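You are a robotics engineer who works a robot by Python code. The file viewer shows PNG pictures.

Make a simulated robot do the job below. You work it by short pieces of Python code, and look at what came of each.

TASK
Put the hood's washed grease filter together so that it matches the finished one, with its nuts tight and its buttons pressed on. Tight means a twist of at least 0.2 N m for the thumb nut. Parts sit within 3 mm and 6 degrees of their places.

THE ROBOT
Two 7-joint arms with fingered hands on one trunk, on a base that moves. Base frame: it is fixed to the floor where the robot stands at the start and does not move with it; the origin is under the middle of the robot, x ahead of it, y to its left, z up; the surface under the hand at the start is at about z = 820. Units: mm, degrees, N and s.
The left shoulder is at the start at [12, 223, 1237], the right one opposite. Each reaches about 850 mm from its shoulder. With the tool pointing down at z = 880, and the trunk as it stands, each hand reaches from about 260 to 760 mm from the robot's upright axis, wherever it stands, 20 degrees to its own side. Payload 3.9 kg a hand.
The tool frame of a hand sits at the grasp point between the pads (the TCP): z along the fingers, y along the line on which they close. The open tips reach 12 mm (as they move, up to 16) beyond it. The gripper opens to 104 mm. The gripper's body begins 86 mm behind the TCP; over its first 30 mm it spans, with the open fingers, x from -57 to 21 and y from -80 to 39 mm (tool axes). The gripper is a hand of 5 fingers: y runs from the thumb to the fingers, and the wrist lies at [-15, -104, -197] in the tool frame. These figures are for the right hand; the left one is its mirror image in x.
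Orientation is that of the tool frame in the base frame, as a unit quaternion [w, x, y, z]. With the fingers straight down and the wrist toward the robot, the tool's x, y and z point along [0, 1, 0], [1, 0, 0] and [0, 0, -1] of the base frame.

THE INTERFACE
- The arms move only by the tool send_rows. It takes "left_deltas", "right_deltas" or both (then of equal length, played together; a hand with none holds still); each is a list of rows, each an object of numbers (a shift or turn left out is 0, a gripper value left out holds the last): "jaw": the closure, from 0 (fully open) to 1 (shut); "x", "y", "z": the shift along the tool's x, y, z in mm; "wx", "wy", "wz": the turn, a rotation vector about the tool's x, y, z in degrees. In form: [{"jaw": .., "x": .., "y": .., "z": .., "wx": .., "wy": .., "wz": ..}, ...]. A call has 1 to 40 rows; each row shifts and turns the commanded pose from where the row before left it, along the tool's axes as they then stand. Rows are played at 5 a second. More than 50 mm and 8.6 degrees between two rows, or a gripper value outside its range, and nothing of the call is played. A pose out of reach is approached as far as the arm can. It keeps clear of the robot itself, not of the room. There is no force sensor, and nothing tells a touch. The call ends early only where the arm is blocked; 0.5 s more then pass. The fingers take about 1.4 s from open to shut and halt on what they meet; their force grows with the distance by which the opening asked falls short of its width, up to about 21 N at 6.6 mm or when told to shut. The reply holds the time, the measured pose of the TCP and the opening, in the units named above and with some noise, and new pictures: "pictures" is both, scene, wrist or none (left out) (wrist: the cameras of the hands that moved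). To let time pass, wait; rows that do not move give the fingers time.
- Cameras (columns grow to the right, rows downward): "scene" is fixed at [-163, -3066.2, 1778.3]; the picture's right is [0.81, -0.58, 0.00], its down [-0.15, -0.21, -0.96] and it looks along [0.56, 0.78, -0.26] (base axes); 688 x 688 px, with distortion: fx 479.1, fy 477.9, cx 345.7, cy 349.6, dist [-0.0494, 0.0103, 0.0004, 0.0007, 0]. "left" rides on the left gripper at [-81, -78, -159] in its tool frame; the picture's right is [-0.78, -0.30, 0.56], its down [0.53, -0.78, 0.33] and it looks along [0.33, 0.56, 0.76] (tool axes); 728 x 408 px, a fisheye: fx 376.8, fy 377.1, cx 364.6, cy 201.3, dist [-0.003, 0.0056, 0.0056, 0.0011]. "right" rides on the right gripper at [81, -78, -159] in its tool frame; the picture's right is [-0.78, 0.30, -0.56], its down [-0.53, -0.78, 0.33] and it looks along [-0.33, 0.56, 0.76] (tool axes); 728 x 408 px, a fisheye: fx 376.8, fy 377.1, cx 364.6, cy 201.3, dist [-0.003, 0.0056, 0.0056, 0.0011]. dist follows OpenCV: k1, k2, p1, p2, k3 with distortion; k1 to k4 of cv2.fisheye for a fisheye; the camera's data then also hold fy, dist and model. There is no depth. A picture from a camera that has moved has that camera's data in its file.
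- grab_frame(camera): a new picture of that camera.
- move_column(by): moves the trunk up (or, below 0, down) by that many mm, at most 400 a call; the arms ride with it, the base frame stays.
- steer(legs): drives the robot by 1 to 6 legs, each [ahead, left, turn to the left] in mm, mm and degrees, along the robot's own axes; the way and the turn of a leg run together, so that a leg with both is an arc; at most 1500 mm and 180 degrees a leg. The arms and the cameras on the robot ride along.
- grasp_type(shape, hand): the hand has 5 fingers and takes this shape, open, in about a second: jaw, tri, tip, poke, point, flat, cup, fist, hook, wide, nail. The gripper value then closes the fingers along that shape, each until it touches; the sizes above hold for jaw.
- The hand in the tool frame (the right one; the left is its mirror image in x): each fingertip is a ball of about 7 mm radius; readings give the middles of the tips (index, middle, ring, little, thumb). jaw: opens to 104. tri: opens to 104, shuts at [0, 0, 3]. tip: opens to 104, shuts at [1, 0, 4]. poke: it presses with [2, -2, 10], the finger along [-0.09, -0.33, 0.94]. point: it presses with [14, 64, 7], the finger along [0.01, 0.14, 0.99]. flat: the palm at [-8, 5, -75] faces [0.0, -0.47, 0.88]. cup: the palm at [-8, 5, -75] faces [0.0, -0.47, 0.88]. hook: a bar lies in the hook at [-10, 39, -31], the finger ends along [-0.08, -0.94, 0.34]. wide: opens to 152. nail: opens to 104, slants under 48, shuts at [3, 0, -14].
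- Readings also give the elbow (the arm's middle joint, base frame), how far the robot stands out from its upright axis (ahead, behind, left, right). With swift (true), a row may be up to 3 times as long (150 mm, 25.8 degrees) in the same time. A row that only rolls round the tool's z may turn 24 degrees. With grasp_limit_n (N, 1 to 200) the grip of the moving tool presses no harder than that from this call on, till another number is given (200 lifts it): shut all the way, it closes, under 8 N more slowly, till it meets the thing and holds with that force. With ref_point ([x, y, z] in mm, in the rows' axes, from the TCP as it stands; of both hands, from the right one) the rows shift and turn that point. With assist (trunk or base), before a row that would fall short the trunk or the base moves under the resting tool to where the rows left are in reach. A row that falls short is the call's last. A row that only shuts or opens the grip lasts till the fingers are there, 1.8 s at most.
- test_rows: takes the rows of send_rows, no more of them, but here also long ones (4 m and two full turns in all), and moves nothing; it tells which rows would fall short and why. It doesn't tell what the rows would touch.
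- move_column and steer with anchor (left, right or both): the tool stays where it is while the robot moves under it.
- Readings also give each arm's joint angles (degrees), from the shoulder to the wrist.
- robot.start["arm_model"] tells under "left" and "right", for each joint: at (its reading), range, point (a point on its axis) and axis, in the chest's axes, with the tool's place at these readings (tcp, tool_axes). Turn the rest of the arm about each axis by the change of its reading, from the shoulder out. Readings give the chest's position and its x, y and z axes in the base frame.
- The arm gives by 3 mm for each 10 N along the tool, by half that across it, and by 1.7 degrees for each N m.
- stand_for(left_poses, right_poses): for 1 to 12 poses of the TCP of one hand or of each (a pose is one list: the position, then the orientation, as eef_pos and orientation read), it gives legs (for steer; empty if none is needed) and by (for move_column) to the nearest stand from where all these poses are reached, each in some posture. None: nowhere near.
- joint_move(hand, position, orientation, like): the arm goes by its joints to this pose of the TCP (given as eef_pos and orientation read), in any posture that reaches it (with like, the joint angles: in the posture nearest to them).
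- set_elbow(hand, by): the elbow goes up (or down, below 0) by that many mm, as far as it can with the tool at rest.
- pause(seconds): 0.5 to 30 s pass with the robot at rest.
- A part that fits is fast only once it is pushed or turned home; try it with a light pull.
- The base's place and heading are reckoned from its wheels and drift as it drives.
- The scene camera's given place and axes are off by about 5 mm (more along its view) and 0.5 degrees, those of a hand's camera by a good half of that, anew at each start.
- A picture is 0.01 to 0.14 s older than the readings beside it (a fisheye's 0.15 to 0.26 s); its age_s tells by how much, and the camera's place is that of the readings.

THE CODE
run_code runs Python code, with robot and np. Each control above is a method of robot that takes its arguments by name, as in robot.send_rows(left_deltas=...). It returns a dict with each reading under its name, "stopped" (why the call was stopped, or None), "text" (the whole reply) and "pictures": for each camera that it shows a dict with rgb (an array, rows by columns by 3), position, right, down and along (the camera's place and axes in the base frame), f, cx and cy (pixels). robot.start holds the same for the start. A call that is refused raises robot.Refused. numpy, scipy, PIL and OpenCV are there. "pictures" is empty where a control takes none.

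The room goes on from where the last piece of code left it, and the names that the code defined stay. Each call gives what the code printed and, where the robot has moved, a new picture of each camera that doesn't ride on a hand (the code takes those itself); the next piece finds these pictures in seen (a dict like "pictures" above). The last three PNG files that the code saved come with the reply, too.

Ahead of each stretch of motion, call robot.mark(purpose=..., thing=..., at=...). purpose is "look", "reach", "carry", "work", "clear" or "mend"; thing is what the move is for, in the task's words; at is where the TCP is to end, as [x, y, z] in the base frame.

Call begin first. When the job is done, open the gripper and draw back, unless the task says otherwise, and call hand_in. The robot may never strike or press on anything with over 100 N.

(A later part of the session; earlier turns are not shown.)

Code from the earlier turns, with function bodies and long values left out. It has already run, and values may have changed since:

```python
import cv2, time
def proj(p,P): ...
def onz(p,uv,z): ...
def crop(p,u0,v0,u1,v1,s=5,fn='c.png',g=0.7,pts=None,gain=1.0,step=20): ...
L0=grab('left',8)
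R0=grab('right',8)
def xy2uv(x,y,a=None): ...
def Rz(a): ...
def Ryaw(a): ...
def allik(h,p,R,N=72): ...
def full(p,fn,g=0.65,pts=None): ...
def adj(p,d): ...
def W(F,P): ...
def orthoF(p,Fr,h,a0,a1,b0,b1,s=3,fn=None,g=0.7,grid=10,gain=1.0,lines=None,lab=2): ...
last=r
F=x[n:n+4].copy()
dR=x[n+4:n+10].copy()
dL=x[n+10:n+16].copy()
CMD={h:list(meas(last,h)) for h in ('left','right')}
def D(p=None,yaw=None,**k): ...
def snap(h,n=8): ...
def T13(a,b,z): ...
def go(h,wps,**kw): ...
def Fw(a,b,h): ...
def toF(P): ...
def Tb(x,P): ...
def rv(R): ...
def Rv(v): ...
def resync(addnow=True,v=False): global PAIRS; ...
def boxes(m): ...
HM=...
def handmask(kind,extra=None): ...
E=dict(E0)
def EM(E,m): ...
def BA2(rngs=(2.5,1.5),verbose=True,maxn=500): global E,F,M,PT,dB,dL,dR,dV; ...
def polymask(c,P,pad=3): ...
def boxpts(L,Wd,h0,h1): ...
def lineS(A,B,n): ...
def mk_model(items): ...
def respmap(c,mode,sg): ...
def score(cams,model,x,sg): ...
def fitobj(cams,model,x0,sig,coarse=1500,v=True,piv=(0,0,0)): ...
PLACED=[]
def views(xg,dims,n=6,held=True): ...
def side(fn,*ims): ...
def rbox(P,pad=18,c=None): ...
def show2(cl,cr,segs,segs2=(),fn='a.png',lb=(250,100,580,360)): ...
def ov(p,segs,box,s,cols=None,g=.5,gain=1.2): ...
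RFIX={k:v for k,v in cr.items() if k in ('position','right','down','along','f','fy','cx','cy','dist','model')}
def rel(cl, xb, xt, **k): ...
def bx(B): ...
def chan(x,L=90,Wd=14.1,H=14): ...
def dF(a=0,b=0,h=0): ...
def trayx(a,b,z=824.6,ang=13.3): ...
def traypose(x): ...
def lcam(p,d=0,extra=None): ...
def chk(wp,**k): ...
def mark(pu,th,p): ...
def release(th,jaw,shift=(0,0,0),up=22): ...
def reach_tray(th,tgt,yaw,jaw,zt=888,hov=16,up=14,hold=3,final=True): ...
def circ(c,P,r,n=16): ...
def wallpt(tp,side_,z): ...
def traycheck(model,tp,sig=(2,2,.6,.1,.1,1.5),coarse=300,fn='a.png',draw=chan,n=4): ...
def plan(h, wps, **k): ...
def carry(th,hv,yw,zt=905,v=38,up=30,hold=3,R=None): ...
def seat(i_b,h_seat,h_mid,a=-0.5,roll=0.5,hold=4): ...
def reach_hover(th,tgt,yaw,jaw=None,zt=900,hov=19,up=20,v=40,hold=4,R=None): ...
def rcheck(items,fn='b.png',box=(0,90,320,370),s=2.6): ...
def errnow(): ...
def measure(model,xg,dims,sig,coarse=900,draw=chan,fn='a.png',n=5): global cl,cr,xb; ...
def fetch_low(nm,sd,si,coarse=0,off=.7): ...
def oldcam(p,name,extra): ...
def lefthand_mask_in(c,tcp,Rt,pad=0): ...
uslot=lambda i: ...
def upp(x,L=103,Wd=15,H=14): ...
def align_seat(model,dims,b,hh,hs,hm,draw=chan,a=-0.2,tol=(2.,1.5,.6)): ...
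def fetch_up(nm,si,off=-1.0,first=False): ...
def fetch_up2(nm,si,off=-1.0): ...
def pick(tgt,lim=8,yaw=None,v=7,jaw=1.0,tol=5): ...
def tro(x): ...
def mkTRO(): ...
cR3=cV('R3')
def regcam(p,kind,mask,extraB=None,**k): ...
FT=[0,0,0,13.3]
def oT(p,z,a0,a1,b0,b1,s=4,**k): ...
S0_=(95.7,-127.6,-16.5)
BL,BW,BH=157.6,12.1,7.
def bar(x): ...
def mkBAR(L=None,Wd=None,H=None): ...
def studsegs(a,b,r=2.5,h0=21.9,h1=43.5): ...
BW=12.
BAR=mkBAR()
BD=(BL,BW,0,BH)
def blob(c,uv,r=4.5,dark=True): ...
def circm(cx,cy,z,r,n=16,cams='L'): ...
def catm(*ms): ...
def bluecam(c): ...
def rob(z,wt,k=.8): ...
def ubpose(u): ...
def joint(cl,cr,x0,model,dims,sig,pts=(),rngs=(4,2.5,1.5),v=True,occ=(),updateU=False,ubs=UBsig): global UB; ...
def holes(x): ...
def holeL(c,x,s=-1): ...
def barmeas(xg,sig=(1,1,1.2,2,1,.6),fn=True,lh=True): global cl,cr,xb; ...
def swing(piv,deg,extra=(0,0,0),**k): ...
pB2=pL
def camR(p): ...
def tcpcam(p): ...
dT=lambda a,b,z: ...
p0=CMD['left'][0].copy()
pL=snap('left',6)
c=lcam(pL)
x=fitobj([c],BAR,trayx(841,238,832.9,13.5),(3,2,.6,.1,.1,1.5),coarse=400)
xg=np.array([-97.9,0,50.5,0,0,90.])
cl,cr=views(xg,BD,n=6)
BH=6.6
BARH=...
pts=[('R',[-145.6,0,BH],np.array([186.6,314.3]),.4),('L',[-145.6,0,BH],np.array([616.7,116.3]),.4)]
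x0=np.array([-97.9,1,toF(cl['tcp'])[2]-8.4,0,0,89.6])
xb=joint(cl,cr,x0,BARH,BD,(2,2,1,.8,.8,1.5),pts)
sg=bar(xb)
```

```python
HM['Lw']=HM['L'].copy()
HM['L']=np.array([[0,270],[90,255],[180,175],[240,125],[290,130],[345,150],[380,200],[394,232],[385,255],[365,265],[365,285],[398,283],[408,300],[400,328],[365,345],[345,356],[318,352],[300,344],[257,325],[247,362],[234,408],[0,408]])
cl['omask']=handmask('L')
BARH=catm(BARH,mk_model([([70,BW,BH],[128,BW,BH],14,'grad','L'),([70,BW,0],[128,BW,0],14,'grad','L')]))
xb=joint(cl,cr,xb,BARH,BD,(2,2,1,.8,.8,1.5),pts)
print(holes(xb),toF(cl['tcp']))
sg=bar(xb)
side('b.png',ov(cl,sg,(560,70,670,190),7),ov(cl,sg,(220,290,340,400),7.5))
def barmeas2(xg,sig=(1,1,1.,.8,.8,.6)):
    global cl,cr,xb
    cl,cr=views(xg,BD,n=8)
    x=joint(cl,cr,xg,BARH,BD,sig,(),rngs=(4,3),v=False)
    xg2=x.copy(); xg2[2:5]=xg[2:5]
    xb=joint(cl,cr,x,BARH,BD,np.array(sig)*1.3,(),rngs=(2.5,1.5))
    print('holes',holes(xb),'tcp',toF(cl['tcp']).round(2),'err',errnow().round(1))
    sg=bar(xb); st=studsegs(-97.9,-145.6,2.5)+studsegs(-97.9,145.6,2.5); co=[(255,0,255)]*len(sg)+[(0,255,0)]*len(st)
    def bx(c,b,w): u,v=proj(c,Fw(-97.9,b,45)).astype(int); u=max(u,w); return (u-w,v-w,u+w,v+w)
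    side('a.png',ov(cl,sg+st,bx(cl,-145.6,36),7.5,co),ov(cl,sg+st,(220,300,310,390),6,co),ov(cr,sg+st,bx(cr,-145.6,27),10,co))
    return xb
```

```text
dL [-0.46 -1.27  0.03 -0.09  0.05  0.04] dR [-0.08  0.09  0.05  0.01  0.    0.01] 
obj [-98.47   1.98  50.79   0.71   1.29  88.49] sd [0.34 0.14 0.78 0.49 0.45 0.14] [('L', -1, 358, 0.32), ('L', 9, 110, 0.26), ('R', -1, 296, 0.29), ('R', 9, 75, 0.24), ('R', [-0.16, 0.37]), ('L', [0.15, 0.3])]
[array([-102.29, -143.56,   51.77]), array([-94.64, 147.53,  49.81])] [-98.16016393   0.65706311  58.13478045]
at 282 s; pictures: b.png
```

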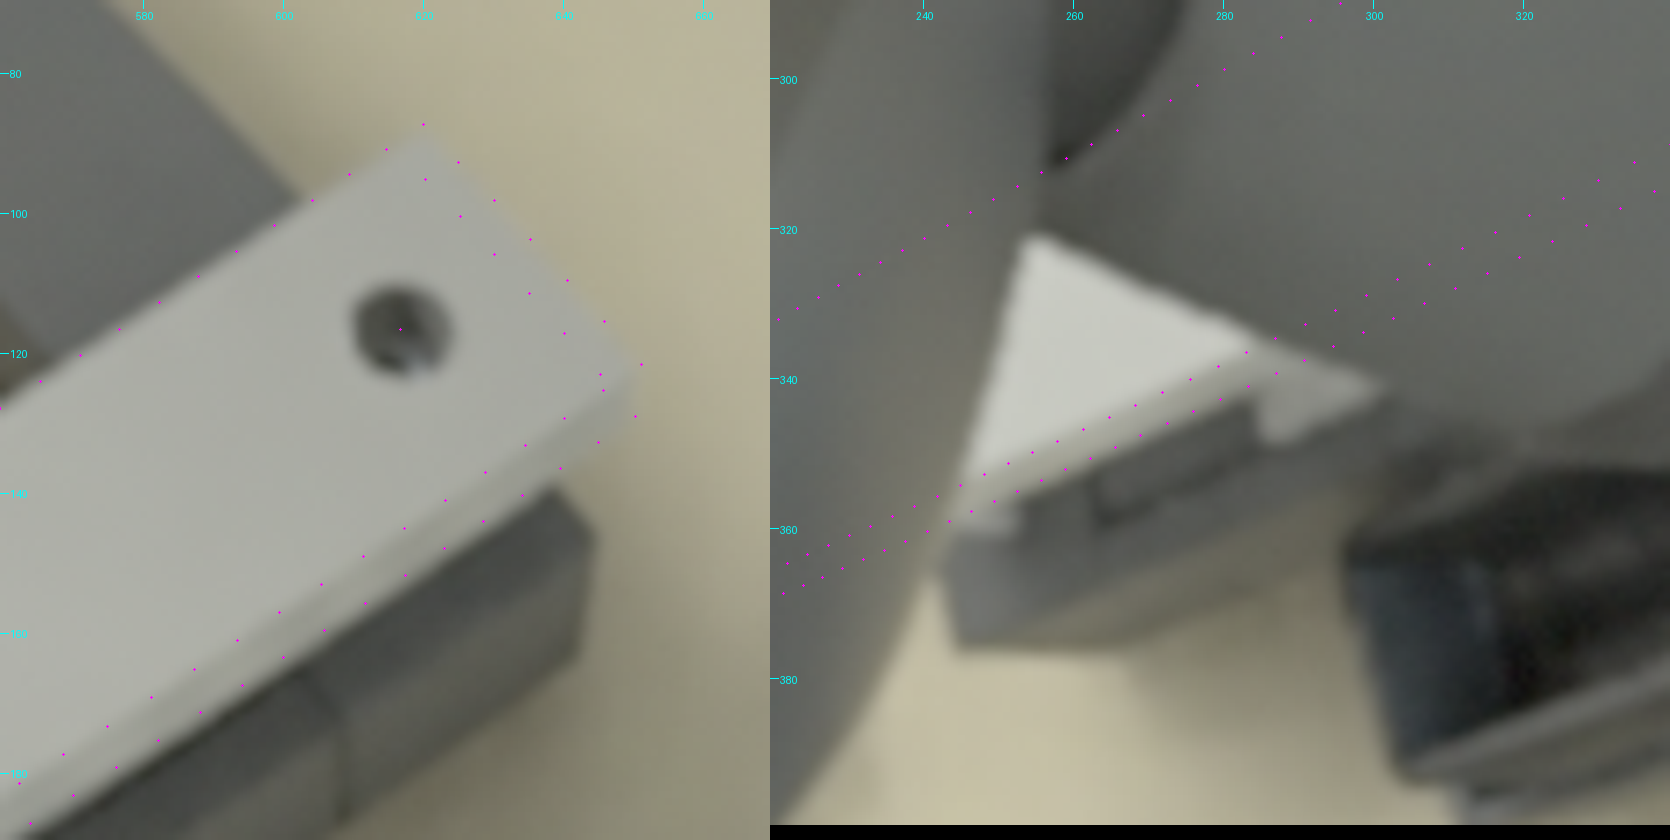

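```python
BH=8.; BD=(BL,BW,0,BH); BAR=mkBAR()
BARH=catm(mkBAR(),circm(-145.6,0,BH,3.6,20,'L'),circm(-145.6,0,BH,3.6,16,'R'),mk_model([([-BL+4,BW,0],[BL-4,BW,0],44,'grad','LR'),([70,BW,BH],[128,BW,BH],14,'grad','L'),([70,BW,0],[128,BW,0],14,'grad','L')]))
pts=[('R',[-145.6,0,BH],np.array([186.6,314.3]),.4),('L',[-145.6,0,BH],np.array([616.7,116.3]),.4)]
x0=xb.copy(); x0[2]=49.; x0[3:5]=[-.2,.3]
xb=joint(cl,cr,x0,BARH,BD,(2,2,1,.8,.8,1.5),pts); print(holes(xb))
xt=np.r_[-97.9,0,46.0,rv(Rv([.25,0,0])@Rz(90))]; print(holes(xt))
go('left',[rel(cl,xb,xt,v=3,w=1.5)],blend=.5,hold=5)
barmeas2(xt)
```

```text
dL [-0.68 -1.2  -0.02 -0.08  0.08  0.03] dR [-0.01  0.09 -0.    0.01  0.    0.01] 
obj [-97.96   1.89  48.9    0.07   0.8   88.39] sd [0.34 0.14 0.78 0.47 0.44 0.14] [('L', -1, 348, 0.32), ('L', 9, 108, 0.13), ('R', -1, 295, 0.28), ('R', 9, 74, 0.24), ('R', [0.02, 0.37]), ('L', [0.07, 0.26])]
[array([-102.04, -143.64,   50.11]), array([-93.88, 147.43,  47.69])]
[array([ -97.9 , -145.6 ,   45.36]), array([-97.9 , 145.6 ,  46.64])]
t 283.8 left pos [ 512.9 -152.5  876.4] yaw 12.98 err [-0.8  0.   0. ] [-0.12 -0.01 -0.1 ] gap 21.6 stop None
   tips [[-7.5, 16.8, 4.0], [8.1, 17.6, 3.1], [0.0, -17.0, 3.1]] q [46.2, 24.7, -73.2, 113.6, 13.7, -110.2, 97.7] elb [416.0, 137.0, 1030.2]
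reg L [ 0.27 -1.65  0.11 -0.04 -0.03 -0.05] n 292 med 0.3
reg R [-0.    0.    0.06  0.03 -0.03 -0.03] n 267 med 0.27
dL [-0.04 -1.88  0.14 -0.09  0.03 -0.07] dR [-0.02  0.07  0.    0.   -0.   -0.  ] 
obj [-97.97  -0.53  45.44   0.52  -0.38  90.39] sd [0.39 0.17 0.9  0.52 0.51 0.16] [('L', -1, 356, 0.31), ('L', 9, 110, 0.16), ('R', -1, 286, 0.25), ('R', 9, 80, 0.23)]
holes [array([ -96.99, -146.12,   43.99]), array([-98.96, 145.05,  46.89])] tcp [-97.47  -3.13  55.01] err [-0.8  0.   0. ]
at 284 s; pictures: scene, a.png
```

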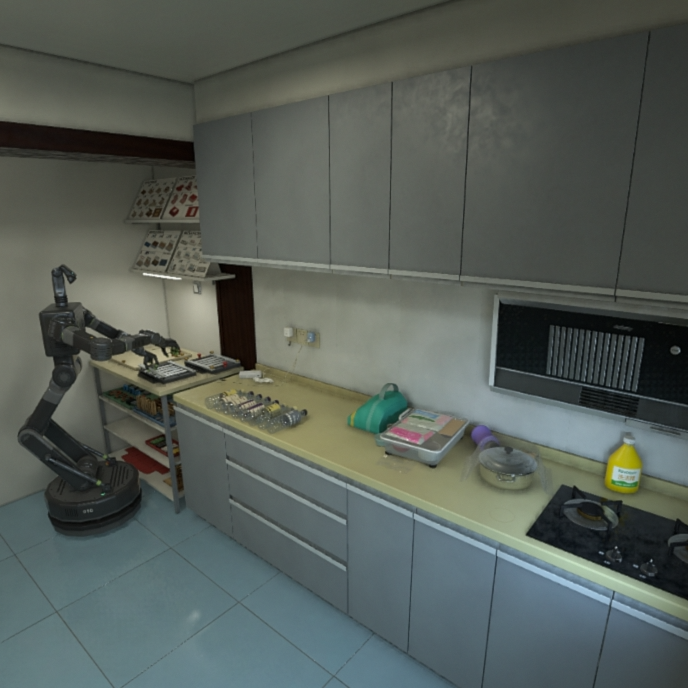

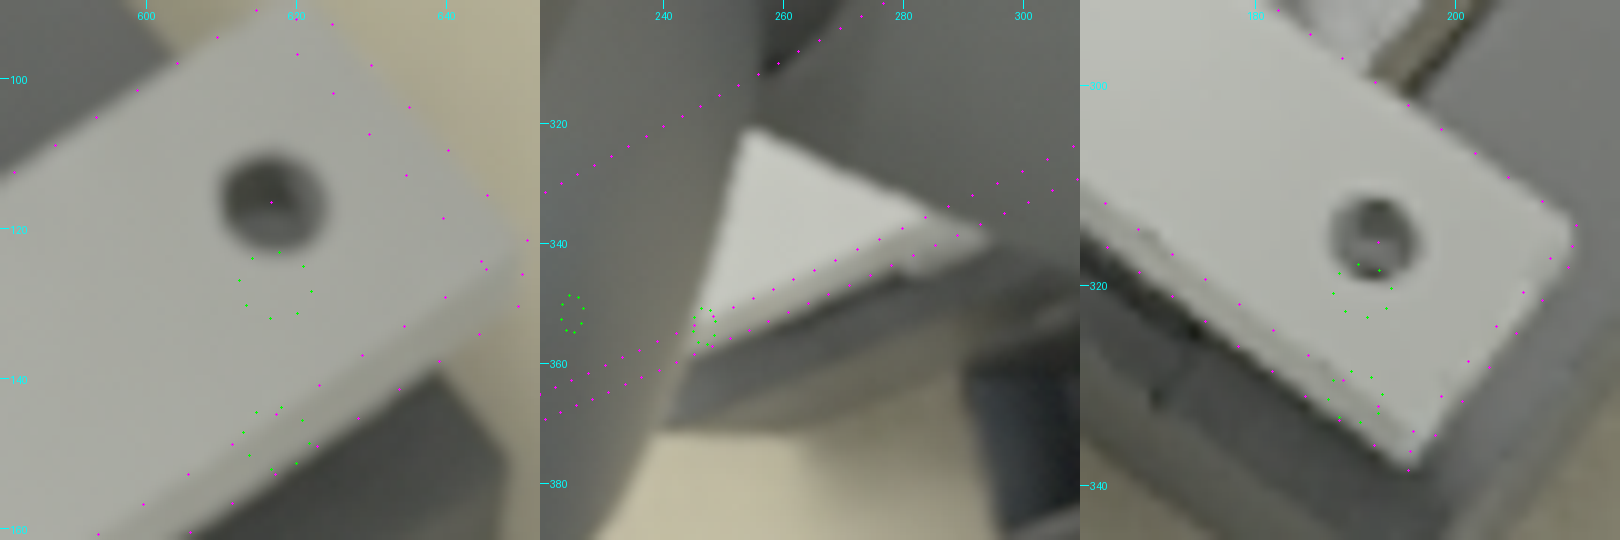

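```python
x1=np.r_[-97.9,0,45.2,rv(Rv([.5,0,0])@Rz(89.97))]; x2=np.r_[-97.9,0,38.,rv(Rv([.3,0,0])@Rz(89.97))]
go('left',[rel(cl,xb,x1,t=2),rel(cl,xb,x2,v=2)],blend=0,hold=4)
barmeas2(x2,sig=(1,1,1.2,1.5,1.5,.6))
```

```text
t 285.9 left pos [ 513.2 -151.7  868.4] yaw 12.59 err [-0.4  0.2 -0.5] [ 0.22  0.06 -0.08] gap 21.4 stop None
   tips [[-7.5, 16.8, 4.0], [8.1, 17.6, 3.1], [0.0, -17.0, 3.1]] q [45.6, 25.1, -73.6, 113.1, 13.1, -108.8, 97.4] elb [416.4, 140.8, 1026.6]
reg L [-1.04 -1.48 -0.44  0.01 -0.07  0.1 ] n 272 med 0.24
reg R [ 0.13 -0.78  1.12  0.09  0.13  0.06] n 231 med 0.26
dL [-1.12 -1.62 -0.49 -0.02 -0.07  0.11] dR [-0.04 -0.02  0.18  0.    0.01  0.  ] 
obj [-97.33  -0.38  37.98   0.21  -1.6   90.08] sd [0.44 0.14 1.01 0.59 0.54 0.17] [('L', -1, 275, 0.23), ('L', 9, 116, 0.14), ('R', -1, 258, 0.28), ('R', 9, 61, 0.21)]
holes [array([ -97.1 , -145.95,   35.05]), array([-97.57, 145.19,  40.92])] tcp [-96.97  -1.41  48.31] err [-0.4  0.2 -0.5]
at 286 s; pictures: scene, a.png
```

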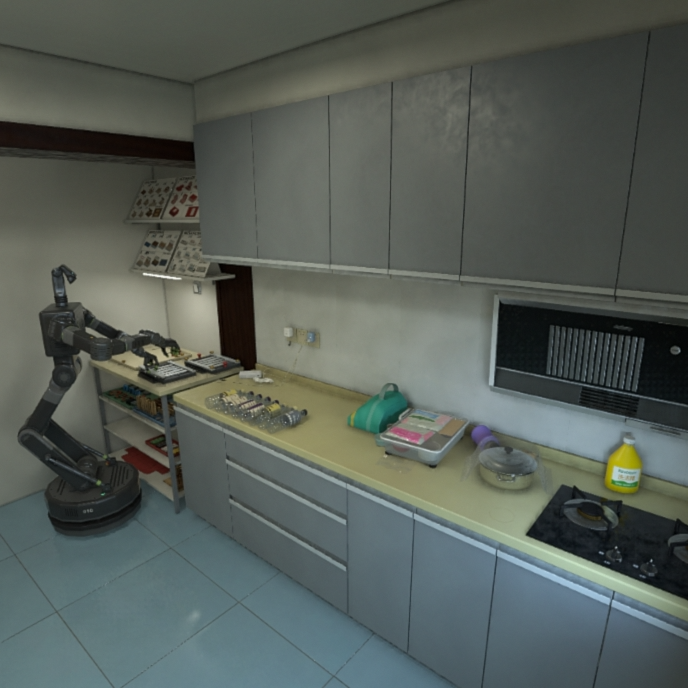

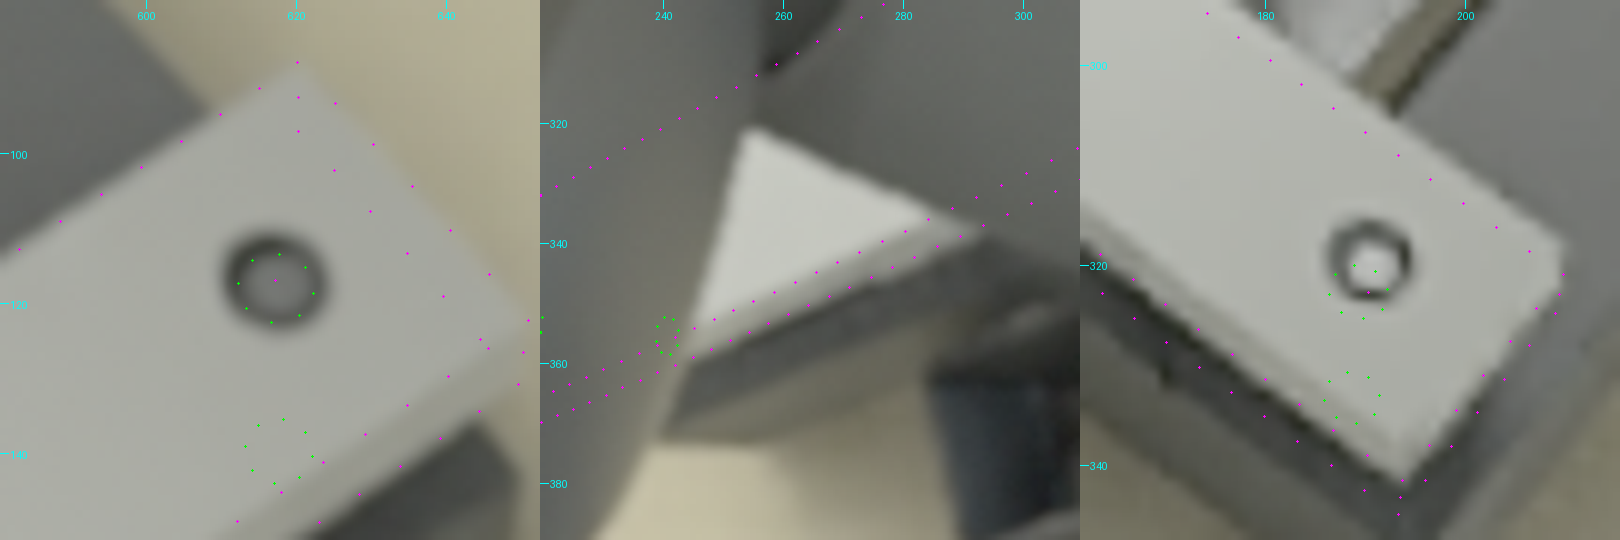

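```python
pR=snap('right',8)
print(pR['position'], RFIX['position'], adj(pR,dR)['position'], rv(camR(adj(pR,dR)).T@camR(RFIX)), last['chest position'], last['right_eef_pos'], last['right_joint angles'])
hr=handmask('R')|lefthand_mask_in(RFIX,cl['tcp'],cl['Rt'])|polymask(RFIX,Tb(xb,boxpts(BL,BW+4,0,BH)))
c1=regcam(pR,'R',hr,PLACED,sig=(2,2,2,.3,.3,.3),rngs=(6,4,3,2,1.5))
print(c1['position']-RFIX['position'], rv(camR(c1).T@camR(RFIX)))
B_=boxes(E); fr_=[W(F,[[a,b,21.9] for a,b in ((-109.6,-159.1),(109.6,-159.1),(109.6,159.1),(-109.6,159.1),(-109.6,-159.1))])]
ov(c1,bar(xb)+fr_,(0,90,330,370),3.5).save('a.png')
```

```text
[ 439.5 -391.8 1160.8] [ 438.44557358 -392.39081149 1160.07901102] [ 439.0258001  -391.67089919 1159.87177284] [ 0.15545202  0.00140398 -0.04942886] [69.5, -118.9, 1237.5] [569.7, -376.5, 1017.8] [72.4, 51.1, -79.0, 99.4, -92.7, 32.0, -171.9]
reg R [ 0.69  0.48  2.14  0.04 -0.01  0.01] n 236 med 0.24
[ 2.37499191  0.26925942 -1.57030806] [ 0.18342289 -0.02365535 -0.03524799]
at 286 s; pictures: a.png
```

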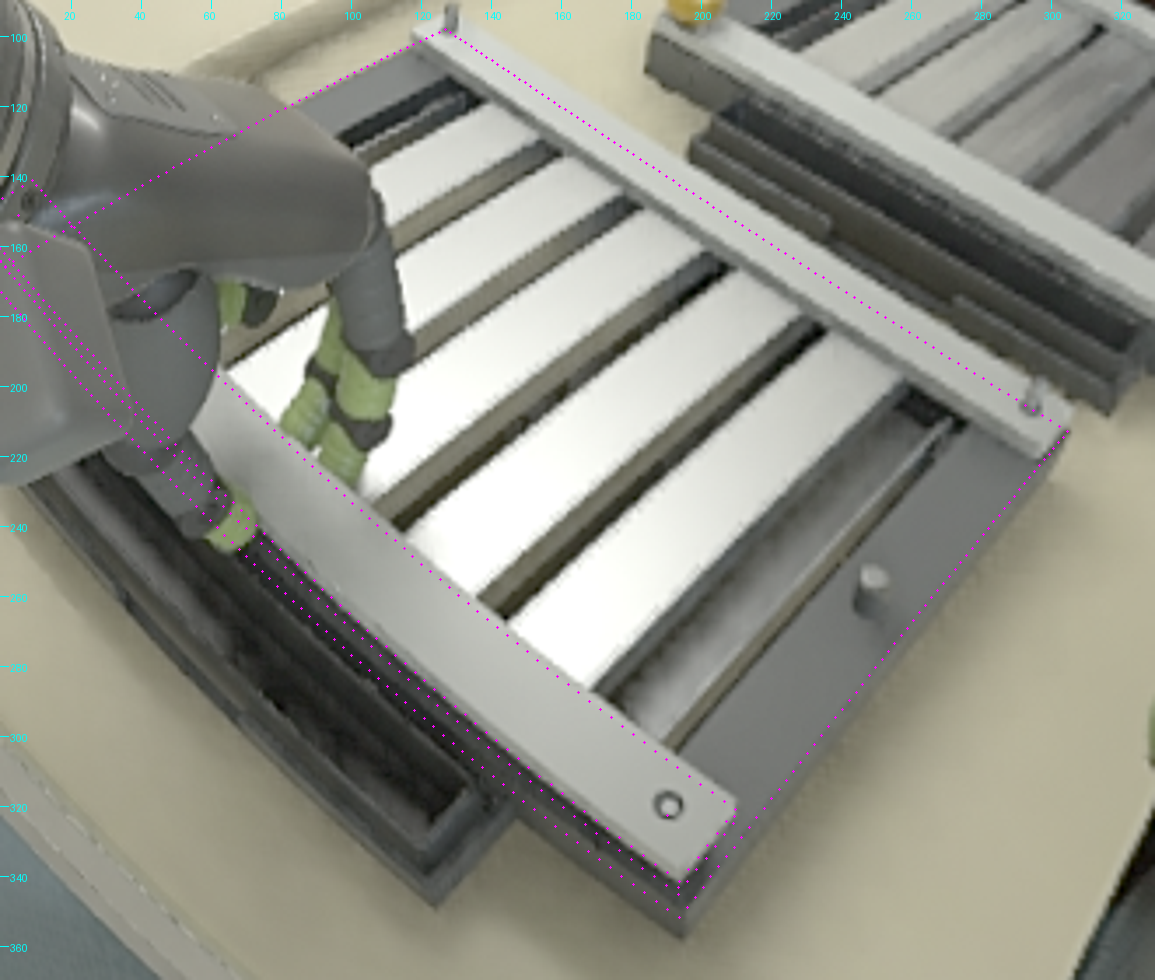

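```python
def flow(pa,pb,uv,w=10):
    A=np.asarray(pa['rgb'],np.float32).mean(2); B=np.asarray(pb['rgb'],np.float32).mean(2); u,v=map(int,uv)
    T_=A[v-w:v+w+1,u-w:u+w+1]; S=B[v-w-6:v+w+7,u-w-6:u+w+7]
    r=cv2.matchTemplate(cv2.resize(S,None,fx=5,fy=5,interpolation=cv2.INTER_CUBIC),cv2.resize(T_,None,fx=5,fy=5,interpolation=cv2.INTER_CUBIC),cv2.TM_CCOEFF_NORMED); i=np.unravel_index(r.argmax(),r.shape)
    return np.round([i[1]/5-6,i[0]/5-6,r.max()],2)
for uv in [(124,346),(194,354),(250,258),(199,89),(236,70),(265,59),(386,153),(368,184),(321,202),(200,133),(670,165),(138,35)]:
    print(uv,flow(cR3,pR,uv))
print(cR3['position'],RFIX['position'])
side('a.png',crop(cR3,100,230,290,370,4,None,.6),crop(pR,100,230,290,370,4,None,.6))
```

```text
(124, 346) [-2.2  -6.    0.72]
(194, 354) [ 0.  -0.6  0.9]
(250, 258) [ 0.2  -0.8   0.84]
(199, 89) [0.   0.2  0.98]
(236, 70) [-0.2  0.2  1. ]
(265, 59) [-0.2   0.    0.98]
(386, 153) [-0.2   0.    0.94]
(368, 184) [-0.2  -0.2   0.97]
(321, 202) [-0.4  -0.2   0.99]
(200, 133) [-0.2  -0.8   0.87]
(670, 165) [-0.6  -0.4   0.98]
(138, 35) [0.4  0.2  0.81]
[ 438.86018894 -391.2198552  1159.95547446] [ 438.44557358 -392.39081149 1160.07901102]
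at 286 s; pictures: a.png
```

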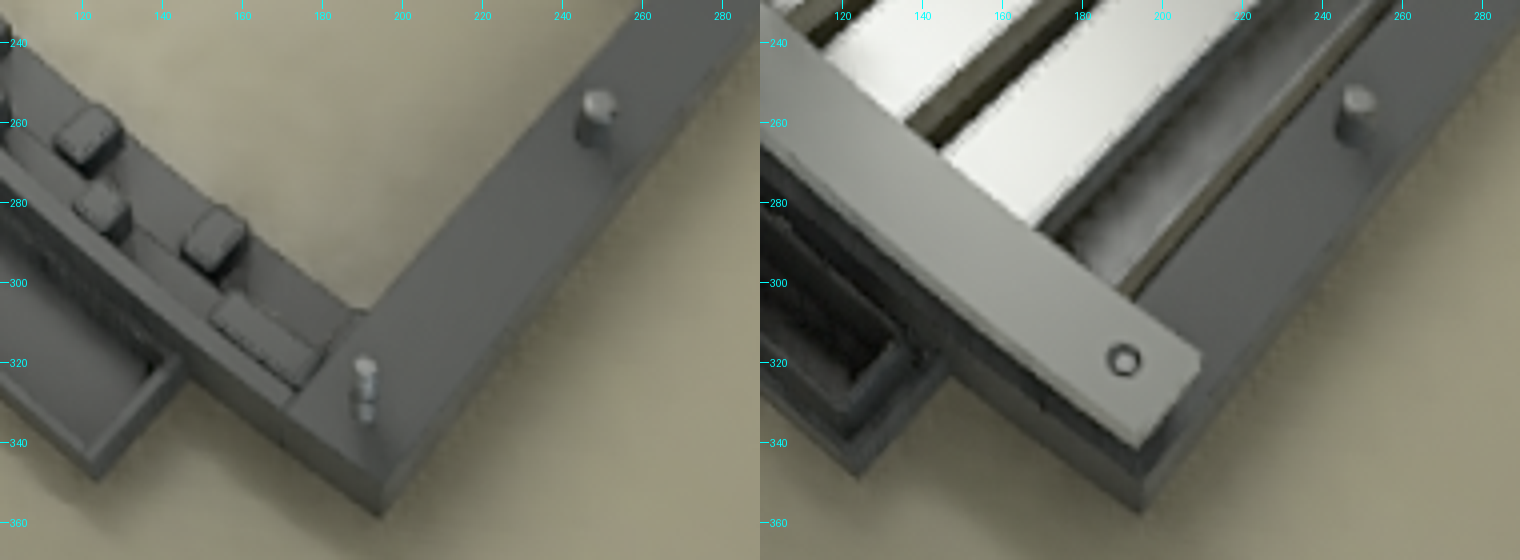

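```python
def regR(pR,mask,v=True):
    base=dict(RFIX); base['rgb']=pR['rgb']
    return regcam(pR,'R',mask,PLACED,base=base,sig=(.3,.3,.3,.04,.04,.04),rngs=(1.5,1.2),v=v)
def views(xg,dims,n=6,held=True):
    pl=snap('left',n); pr=snap('right',n); L_,W_,h0,h1=dims
    cl0=adj(pl,dL); hl=handmask('L'); hr=handmask('R')|lefthand_mask_in(RFIX,pl['tcp'],pl['Rt'])
    bp=Tb(xg,boxpts(L_,W_+4,h0,h1))
    cl=regcam(pl,'L',hl|polymask(cl0,bp),PLACED); cr=regR(pr,hr|polymask(RFIX,bp))
    cl['omask']=hl; cr['omask']=hr
    Gd=camR(cl).T@camR(cl0)
    cl['Rt']=Gd@pl['Rt']; cl['tcp']=cl['position']+Gd@(pl['tcp']-cl0['position']); cl['raw']=pl
    return cl,cr
p0=CMD['left'][0].copy()
go('left',[D(p0+dF(-.3,.2,-9),v=3)],blend=0,hold=4)
barmeas2(np.r_[-97.9,0,29.,0,0,90],sig=(1,1,1.5,1.5,1.5,.6))
```

```text
t 287.6 left pos [ 513.1 -151.2  860. ] yaw 12.59 err [-0.2  0.6  0.1] [ 0.22  0.06 -0.08] gap 21.3 stop None
   tips [[-7.5, 16.8, 4.0], [8.1, 17.6, 3.1], [0.0, -17.0, 3.1]] q [44.9, 25.2, -74.1, 112.3, 12.3, -107.6, 97.7] elb [414.2, 141.5, 1024.7]
reg L [-0.59 -0.84  0.26 -0.01 -0.06 -0.02] n 203 med 0.25
reg R [-0.06 -0.01 -0.04  0.01 -0.02 -0.  ] n 200 med 0.22
dL [-0.88 -1.17  0.1  -0.07 -0.05 -0.03] dR [-0.05  0.06  0.    0.   -0.01  0.  ] 
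obj [-97.57   0.12  28.91   0.1   -0.94  90.06] sd [0.47 0.15 1.12 0.58 0.55 0.18] [('L', -1, 259, 0.23), ('L', 9, 117, 0.15), ('R', -1, 250, 0.28), ('R', 9, 79, 0.14)]
holes [array([ -97.41, -145.47,   27.23]), array([-97.73, 145.71,  30.58])] tcp [-97.24  -0.71  39.05] err [-0.2  0.6  0.1]
at 288 s; pictures: scene, a.png
```

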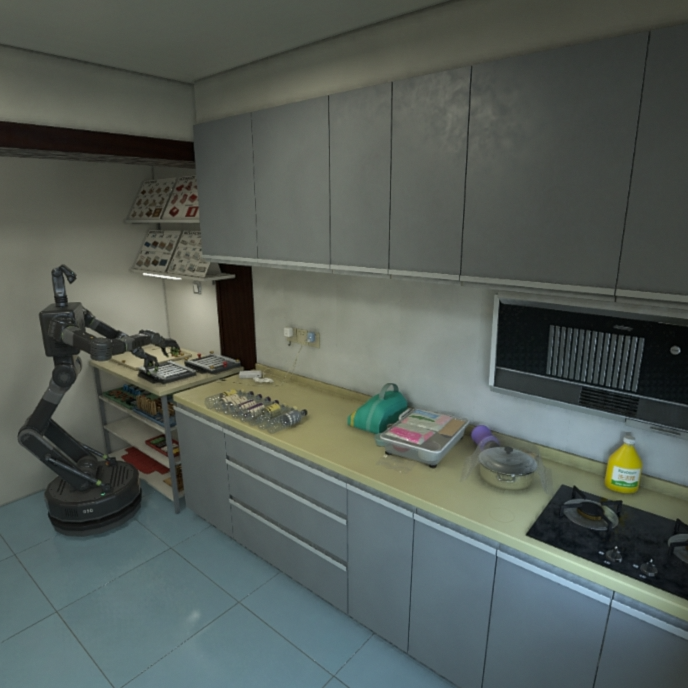

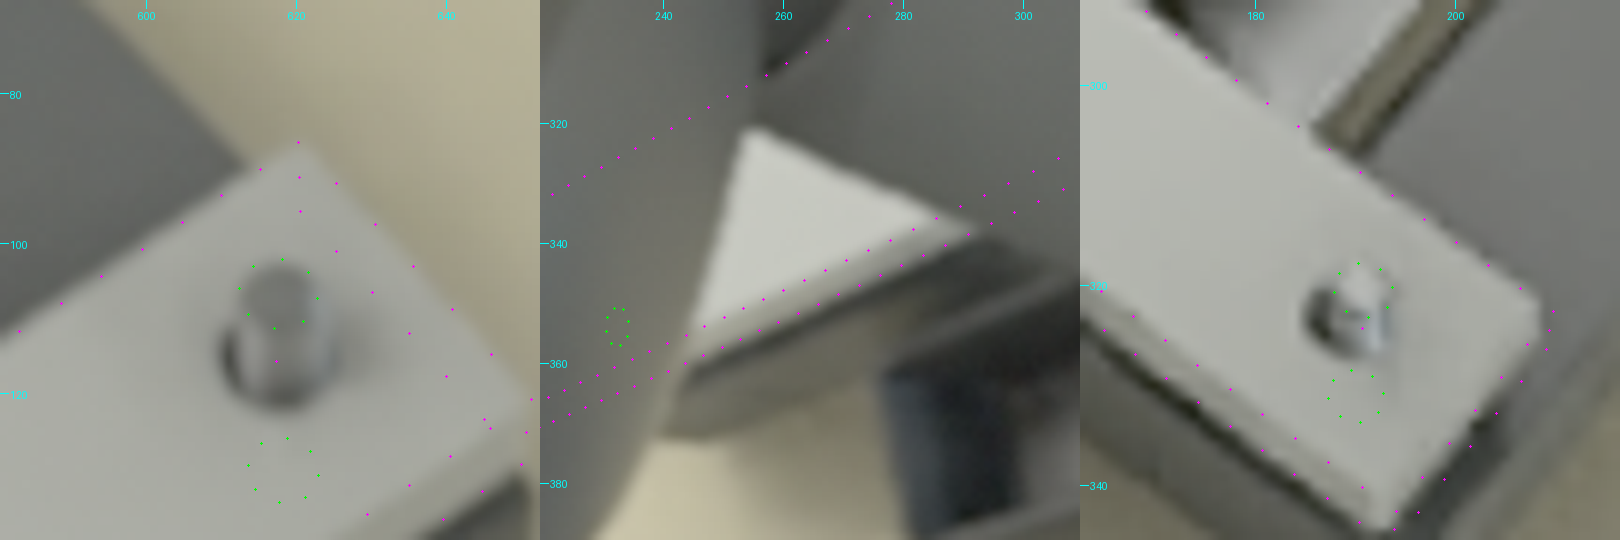

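```python
PD=T13(492,176,840); good=[]
for n,p in list(globals().items()):
    if isinstance(p,dict) and 'rgb' in p and p.get('model')=='fisheye':
        uv=proj(p,PD); d=np.linalg.norm(PD-p['position'])
        if 0<uv[0]<728 and 0<uv[1]<408 and (PD-p['position'])@p['along']>0: print(n,uv.round(),d.round(),xy2uv(*p['position'][:2],13.3).round(),p['position'][2].round())
side('a.png',oT(L0,840,430,560,110,240,6,grid=5,lab=4),orthoF(adj(R0,dR),FT,840,430,560,110,240,6,grid=5,lab=4))
pR=snap('right',8); crop(pR,170,40,420,200,6,'b.png',.7)
```

```text
L0 [589. 242.] 353.0 [429. 230.] 1183.0
R0 [ 20. 166.] 461.0 [369.  -8.] 1244.0
q [ 28. 148.] 822.0 [ 330. -582.] 1115.0
cl [113. 399.] 563.0 [ 383. -346.] 1020.0
c0 [586. 241.] 354.0 [426. 229.] 1184.0
c0r [ 17. 161.] 461.0 [367. -10.] 1243.0
at 288 s; pictures: a.png, b.png
```

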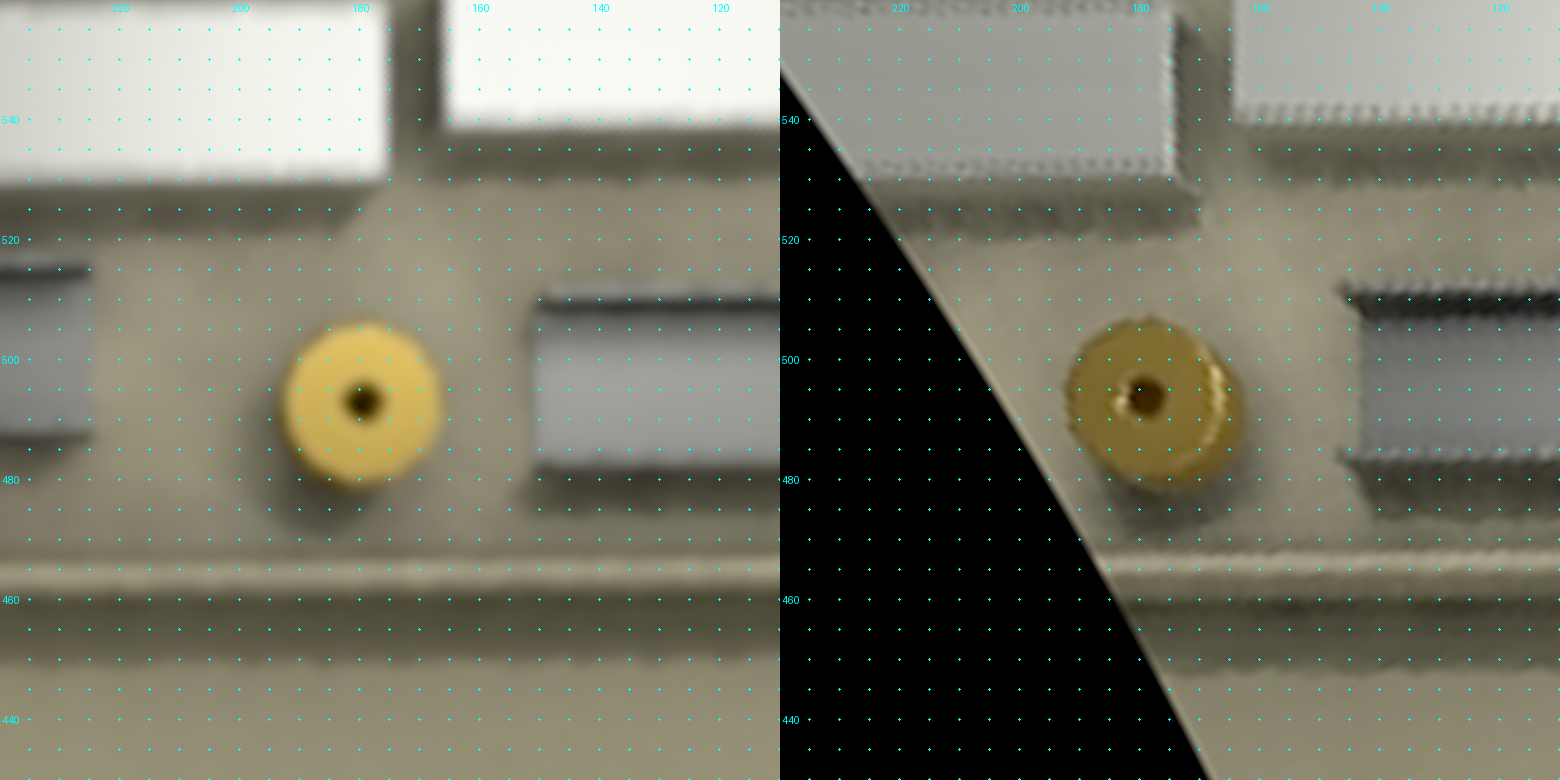

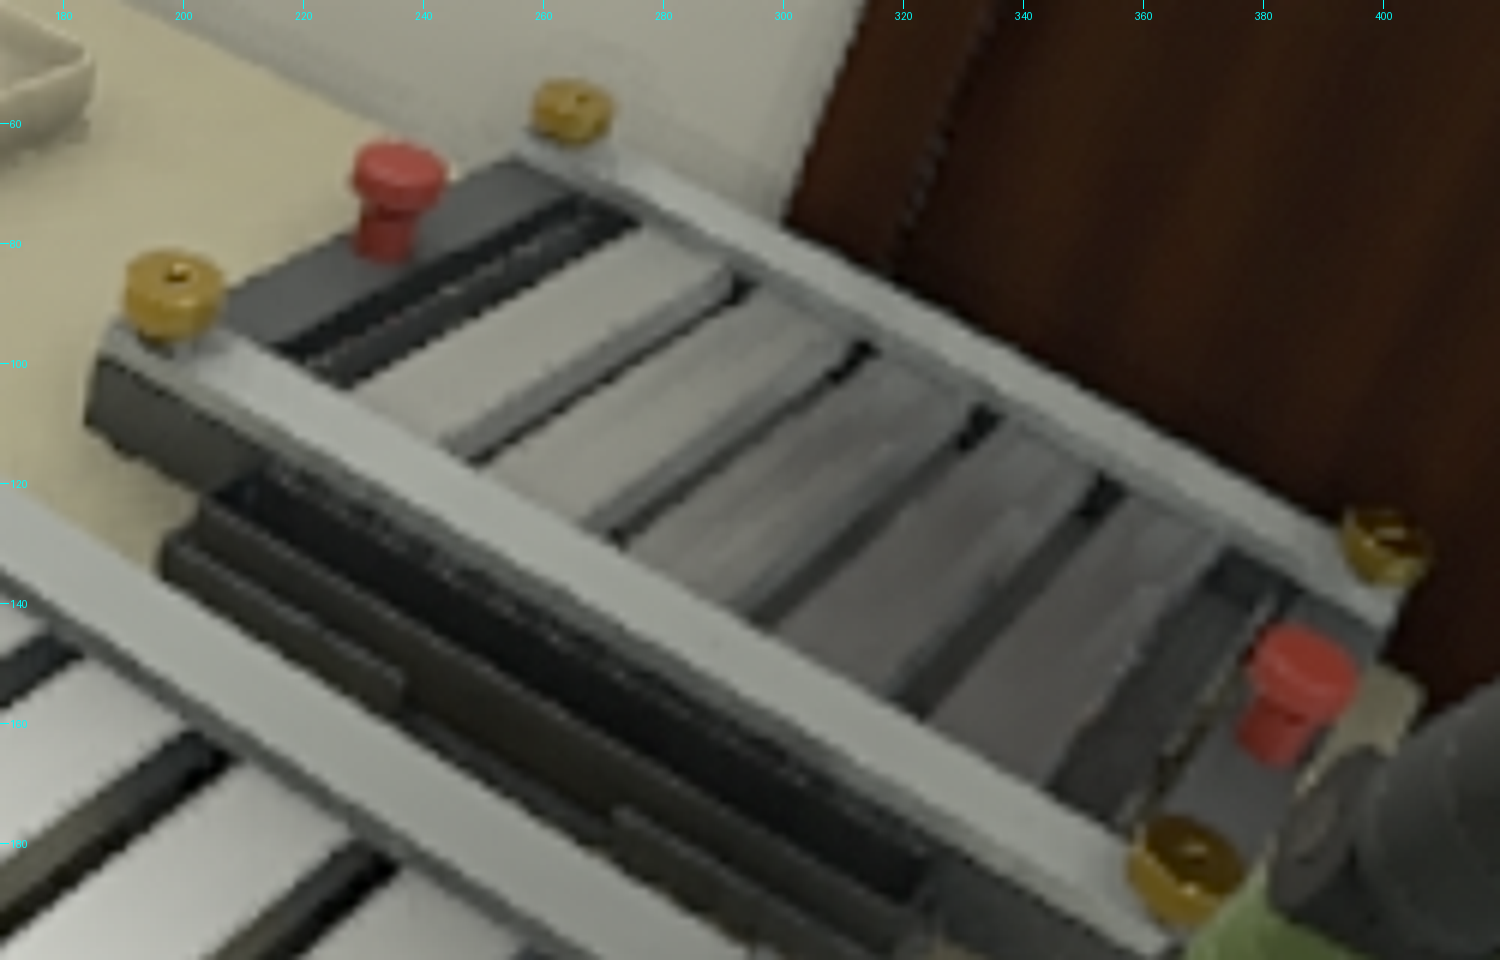

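```python
PT['nutD']=T13(493.3,179.5,840)
sx,sy,sh=S0_; Rb=Rz(sh); cc=np.array([sx,sy,0])+Rb@np.array([-26,4,1237])
for z in (840,900):
    Q,EL,mg=allik('left',Rb.T@(np.r_[PT['nutD'][:2],z]-cc),Rb.T@Ryaw(-60)); ELw=EL@Rb.T+cc; v=np.array([xy2uv(*e[:2],14)[1] for e in ELw]); print(v[mg>0].max(),v[mg>20].max() if (mg>20).any() else None)
release('clamp bar',0.63)
PLACED.append([[-110,-158,22],[-85,158,32]])
reach_hover('thumb nut',PT['nutD'],-60,hov=20,up=18,hold=4)
resync()
pL=snap('left',6); pND=pL
full(pL,'a.png',pts=[PT['nutD']])
pR=snap('right',8); cr=regR(pR,handmask('R')); cr['omask']=handmask('R')
xn=fitobj([cr],BAR,np.array([-97.9,0,24,0,0,90.]),(1,1,1,.3,.3,.3),coarse=0); xf=fitobj([cr],BAR,np.array([97.9,0,24,0,0,90.]),(1,1,1,.3,.3,.3),coarse=0)
ov(cr,bar(xn)+bar(xf),(0,80,330,370),4).save('b.png'); cRbars=cr
```

```text
362.502396300227 357.46219351810817
367.06708137591414 367.06708137591414
t 294.9 left pos [438.1 289.  860.9] yaw -60.20 err [-0.7  0.8  0.9] [-0.08 -0.14 -0.2 ] gap 38.4 stop None
   tips [[-9.2, 25.5, 3.8], [9.4, 25.8, 3.9], [0.2, -26.8, 2.9]] q [-15.4, 113.3, -55.8, 104.3, 32.7, 31.8, 30.7] elb [299.4, 367.7, 1341.8]
reg R [ 0.17 -0.3  -0.41  0.06 -0.05  0.01] n 337 med 0.29
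obj [-98.37  -1.67  23.87   0.28  -0.21  89.98] sd [0.3  0.32 0.72 0.26 0.26 0.1 ] [('R', 101, 101, 0.1)]
obj [97.34 -1.97 24.26  0.08 -0.22 90.23] sd [0.62 0.45 0.59 0.24 0.25 0.19] [('R', 101, 106, 0.12)]
at 295 s; pictures: scene, a.png, b.png
```

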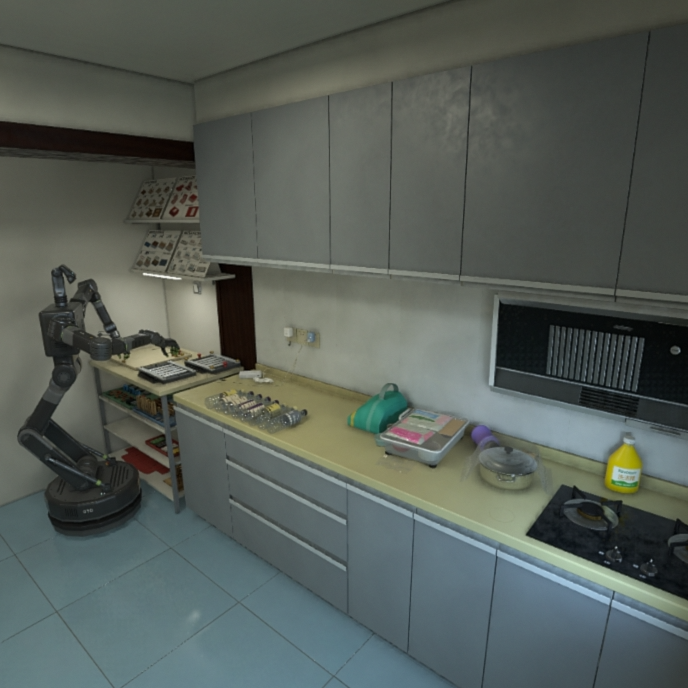

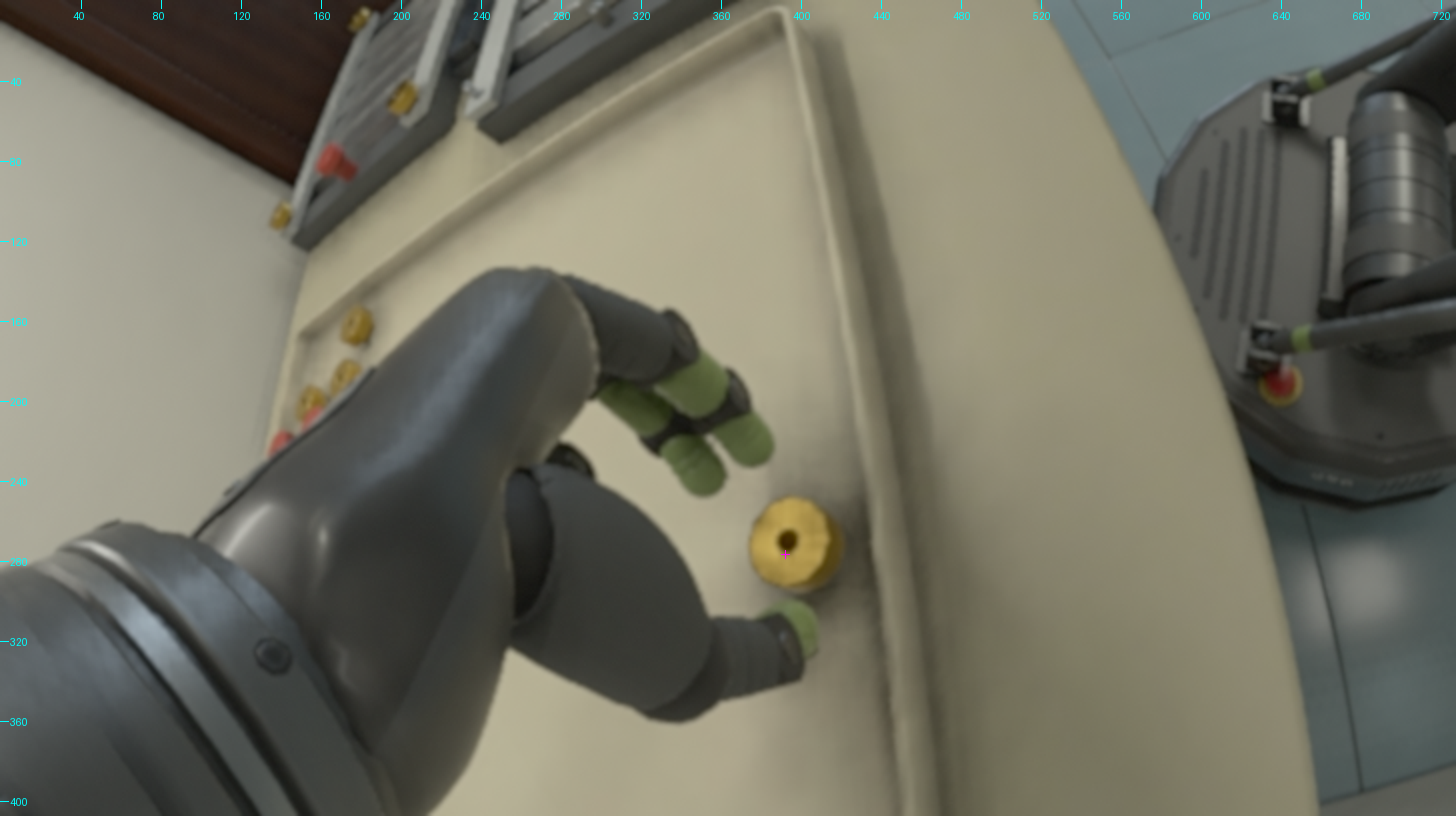

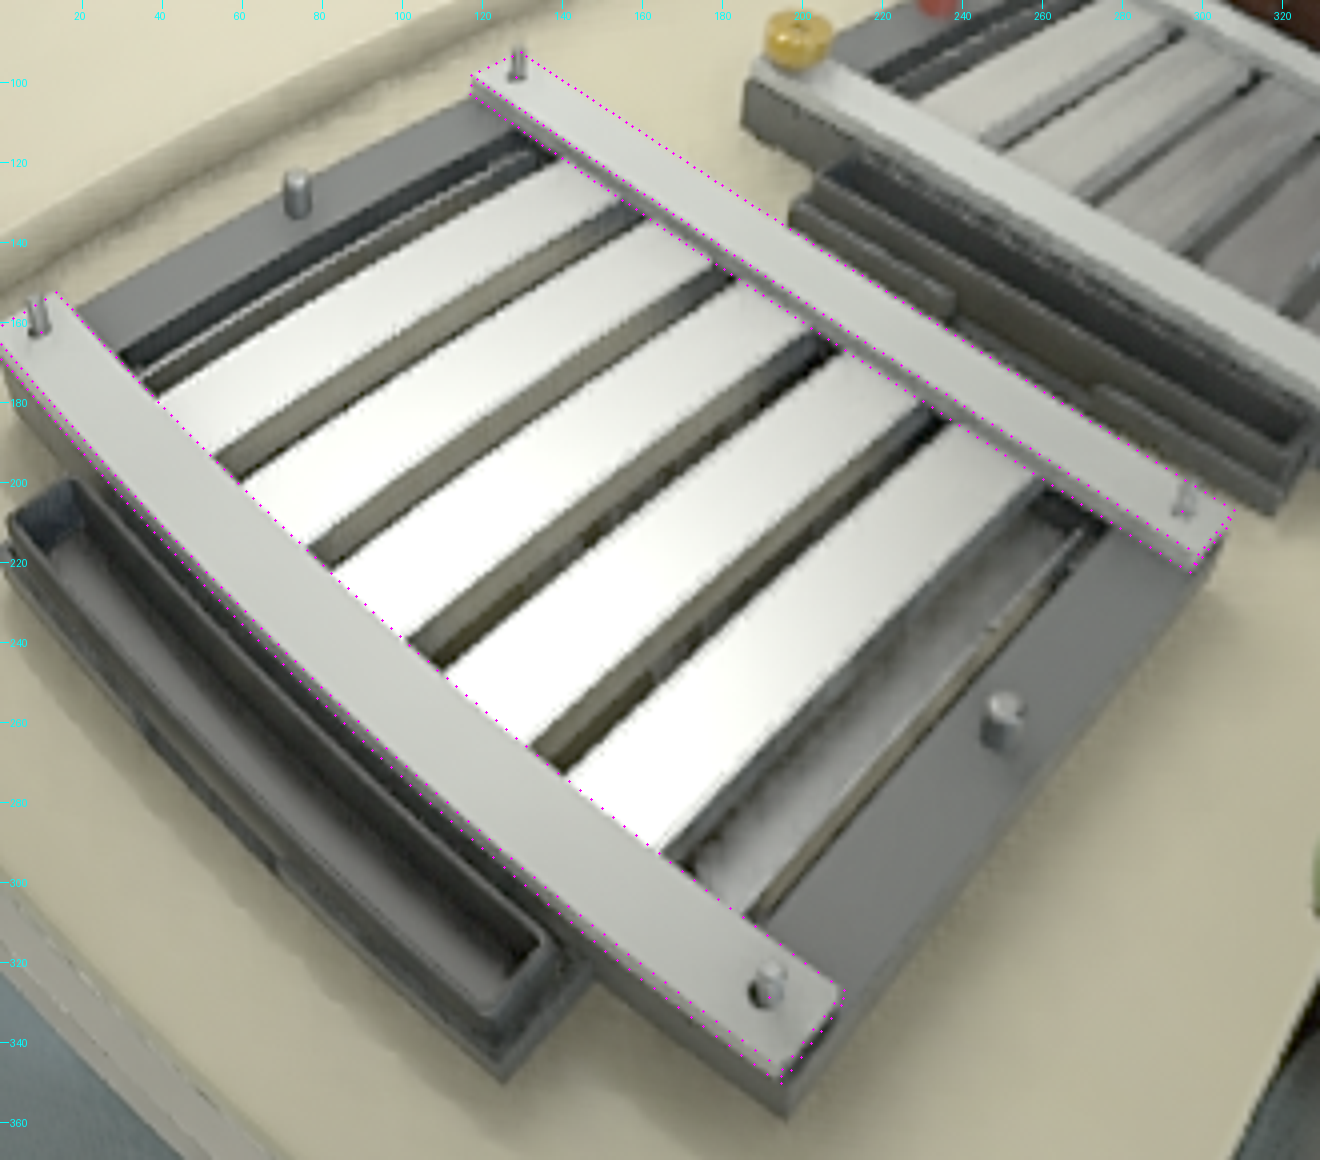

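```python
c=lcam(pND)
hp=blob(c,(393.5,270.5),6); P=onz(c,hp,840); t_,Rt_=tcpcam(pND); print(hp,P,xy2uv(*P[:2],13.3),'in tool',Rt_.T@(P-t_),t_)
def ring(P,r,z,n=24): t=np.linspace(0,2*np.pi,n,endpoint=False); return [[np.array([P[0]+r*np.cos(a),P[1]+r*np.sin(a),z])] for a in t]
side('a.png',crop(c,360,235,440,310,10,None,.8),ov(c,ring(P,12.5,840)+ring(P,13,830)+ring(P,2.8,840,8)+ring(P,6,824.4,12),(360,235,440,310),10,g=.8,gain=1))
c2=lcam(pB2); P2=onz(c2,blob(c2,(711,65),6),840); print(xy2uv(*P2[:2],13.3))
side('b.png',crop(c2,630,40,728,140,8,None,.7),ov(c2,ring(P2,12.5,840)+ring(P2,13,830)+ring(P2,2.8,840,8)+ring(P2,6,824.4,12),(630,40,728,140),8,g=.7,gain=1))
crop(pND,130,20,260,240,6,'c.png',.7)
```

```text
[393.46647072 270.12939441] [438.53523747 286.61231125 840.        ] [492.70831495 178.04012986] in tool [-2.09689377  1.49287119 21.45559261] [439.52760468 289.00611158 861.4535081 ]
[842.49110637  18.66351254]
at 295 s; pictures: a.png, b.png, c.png
```

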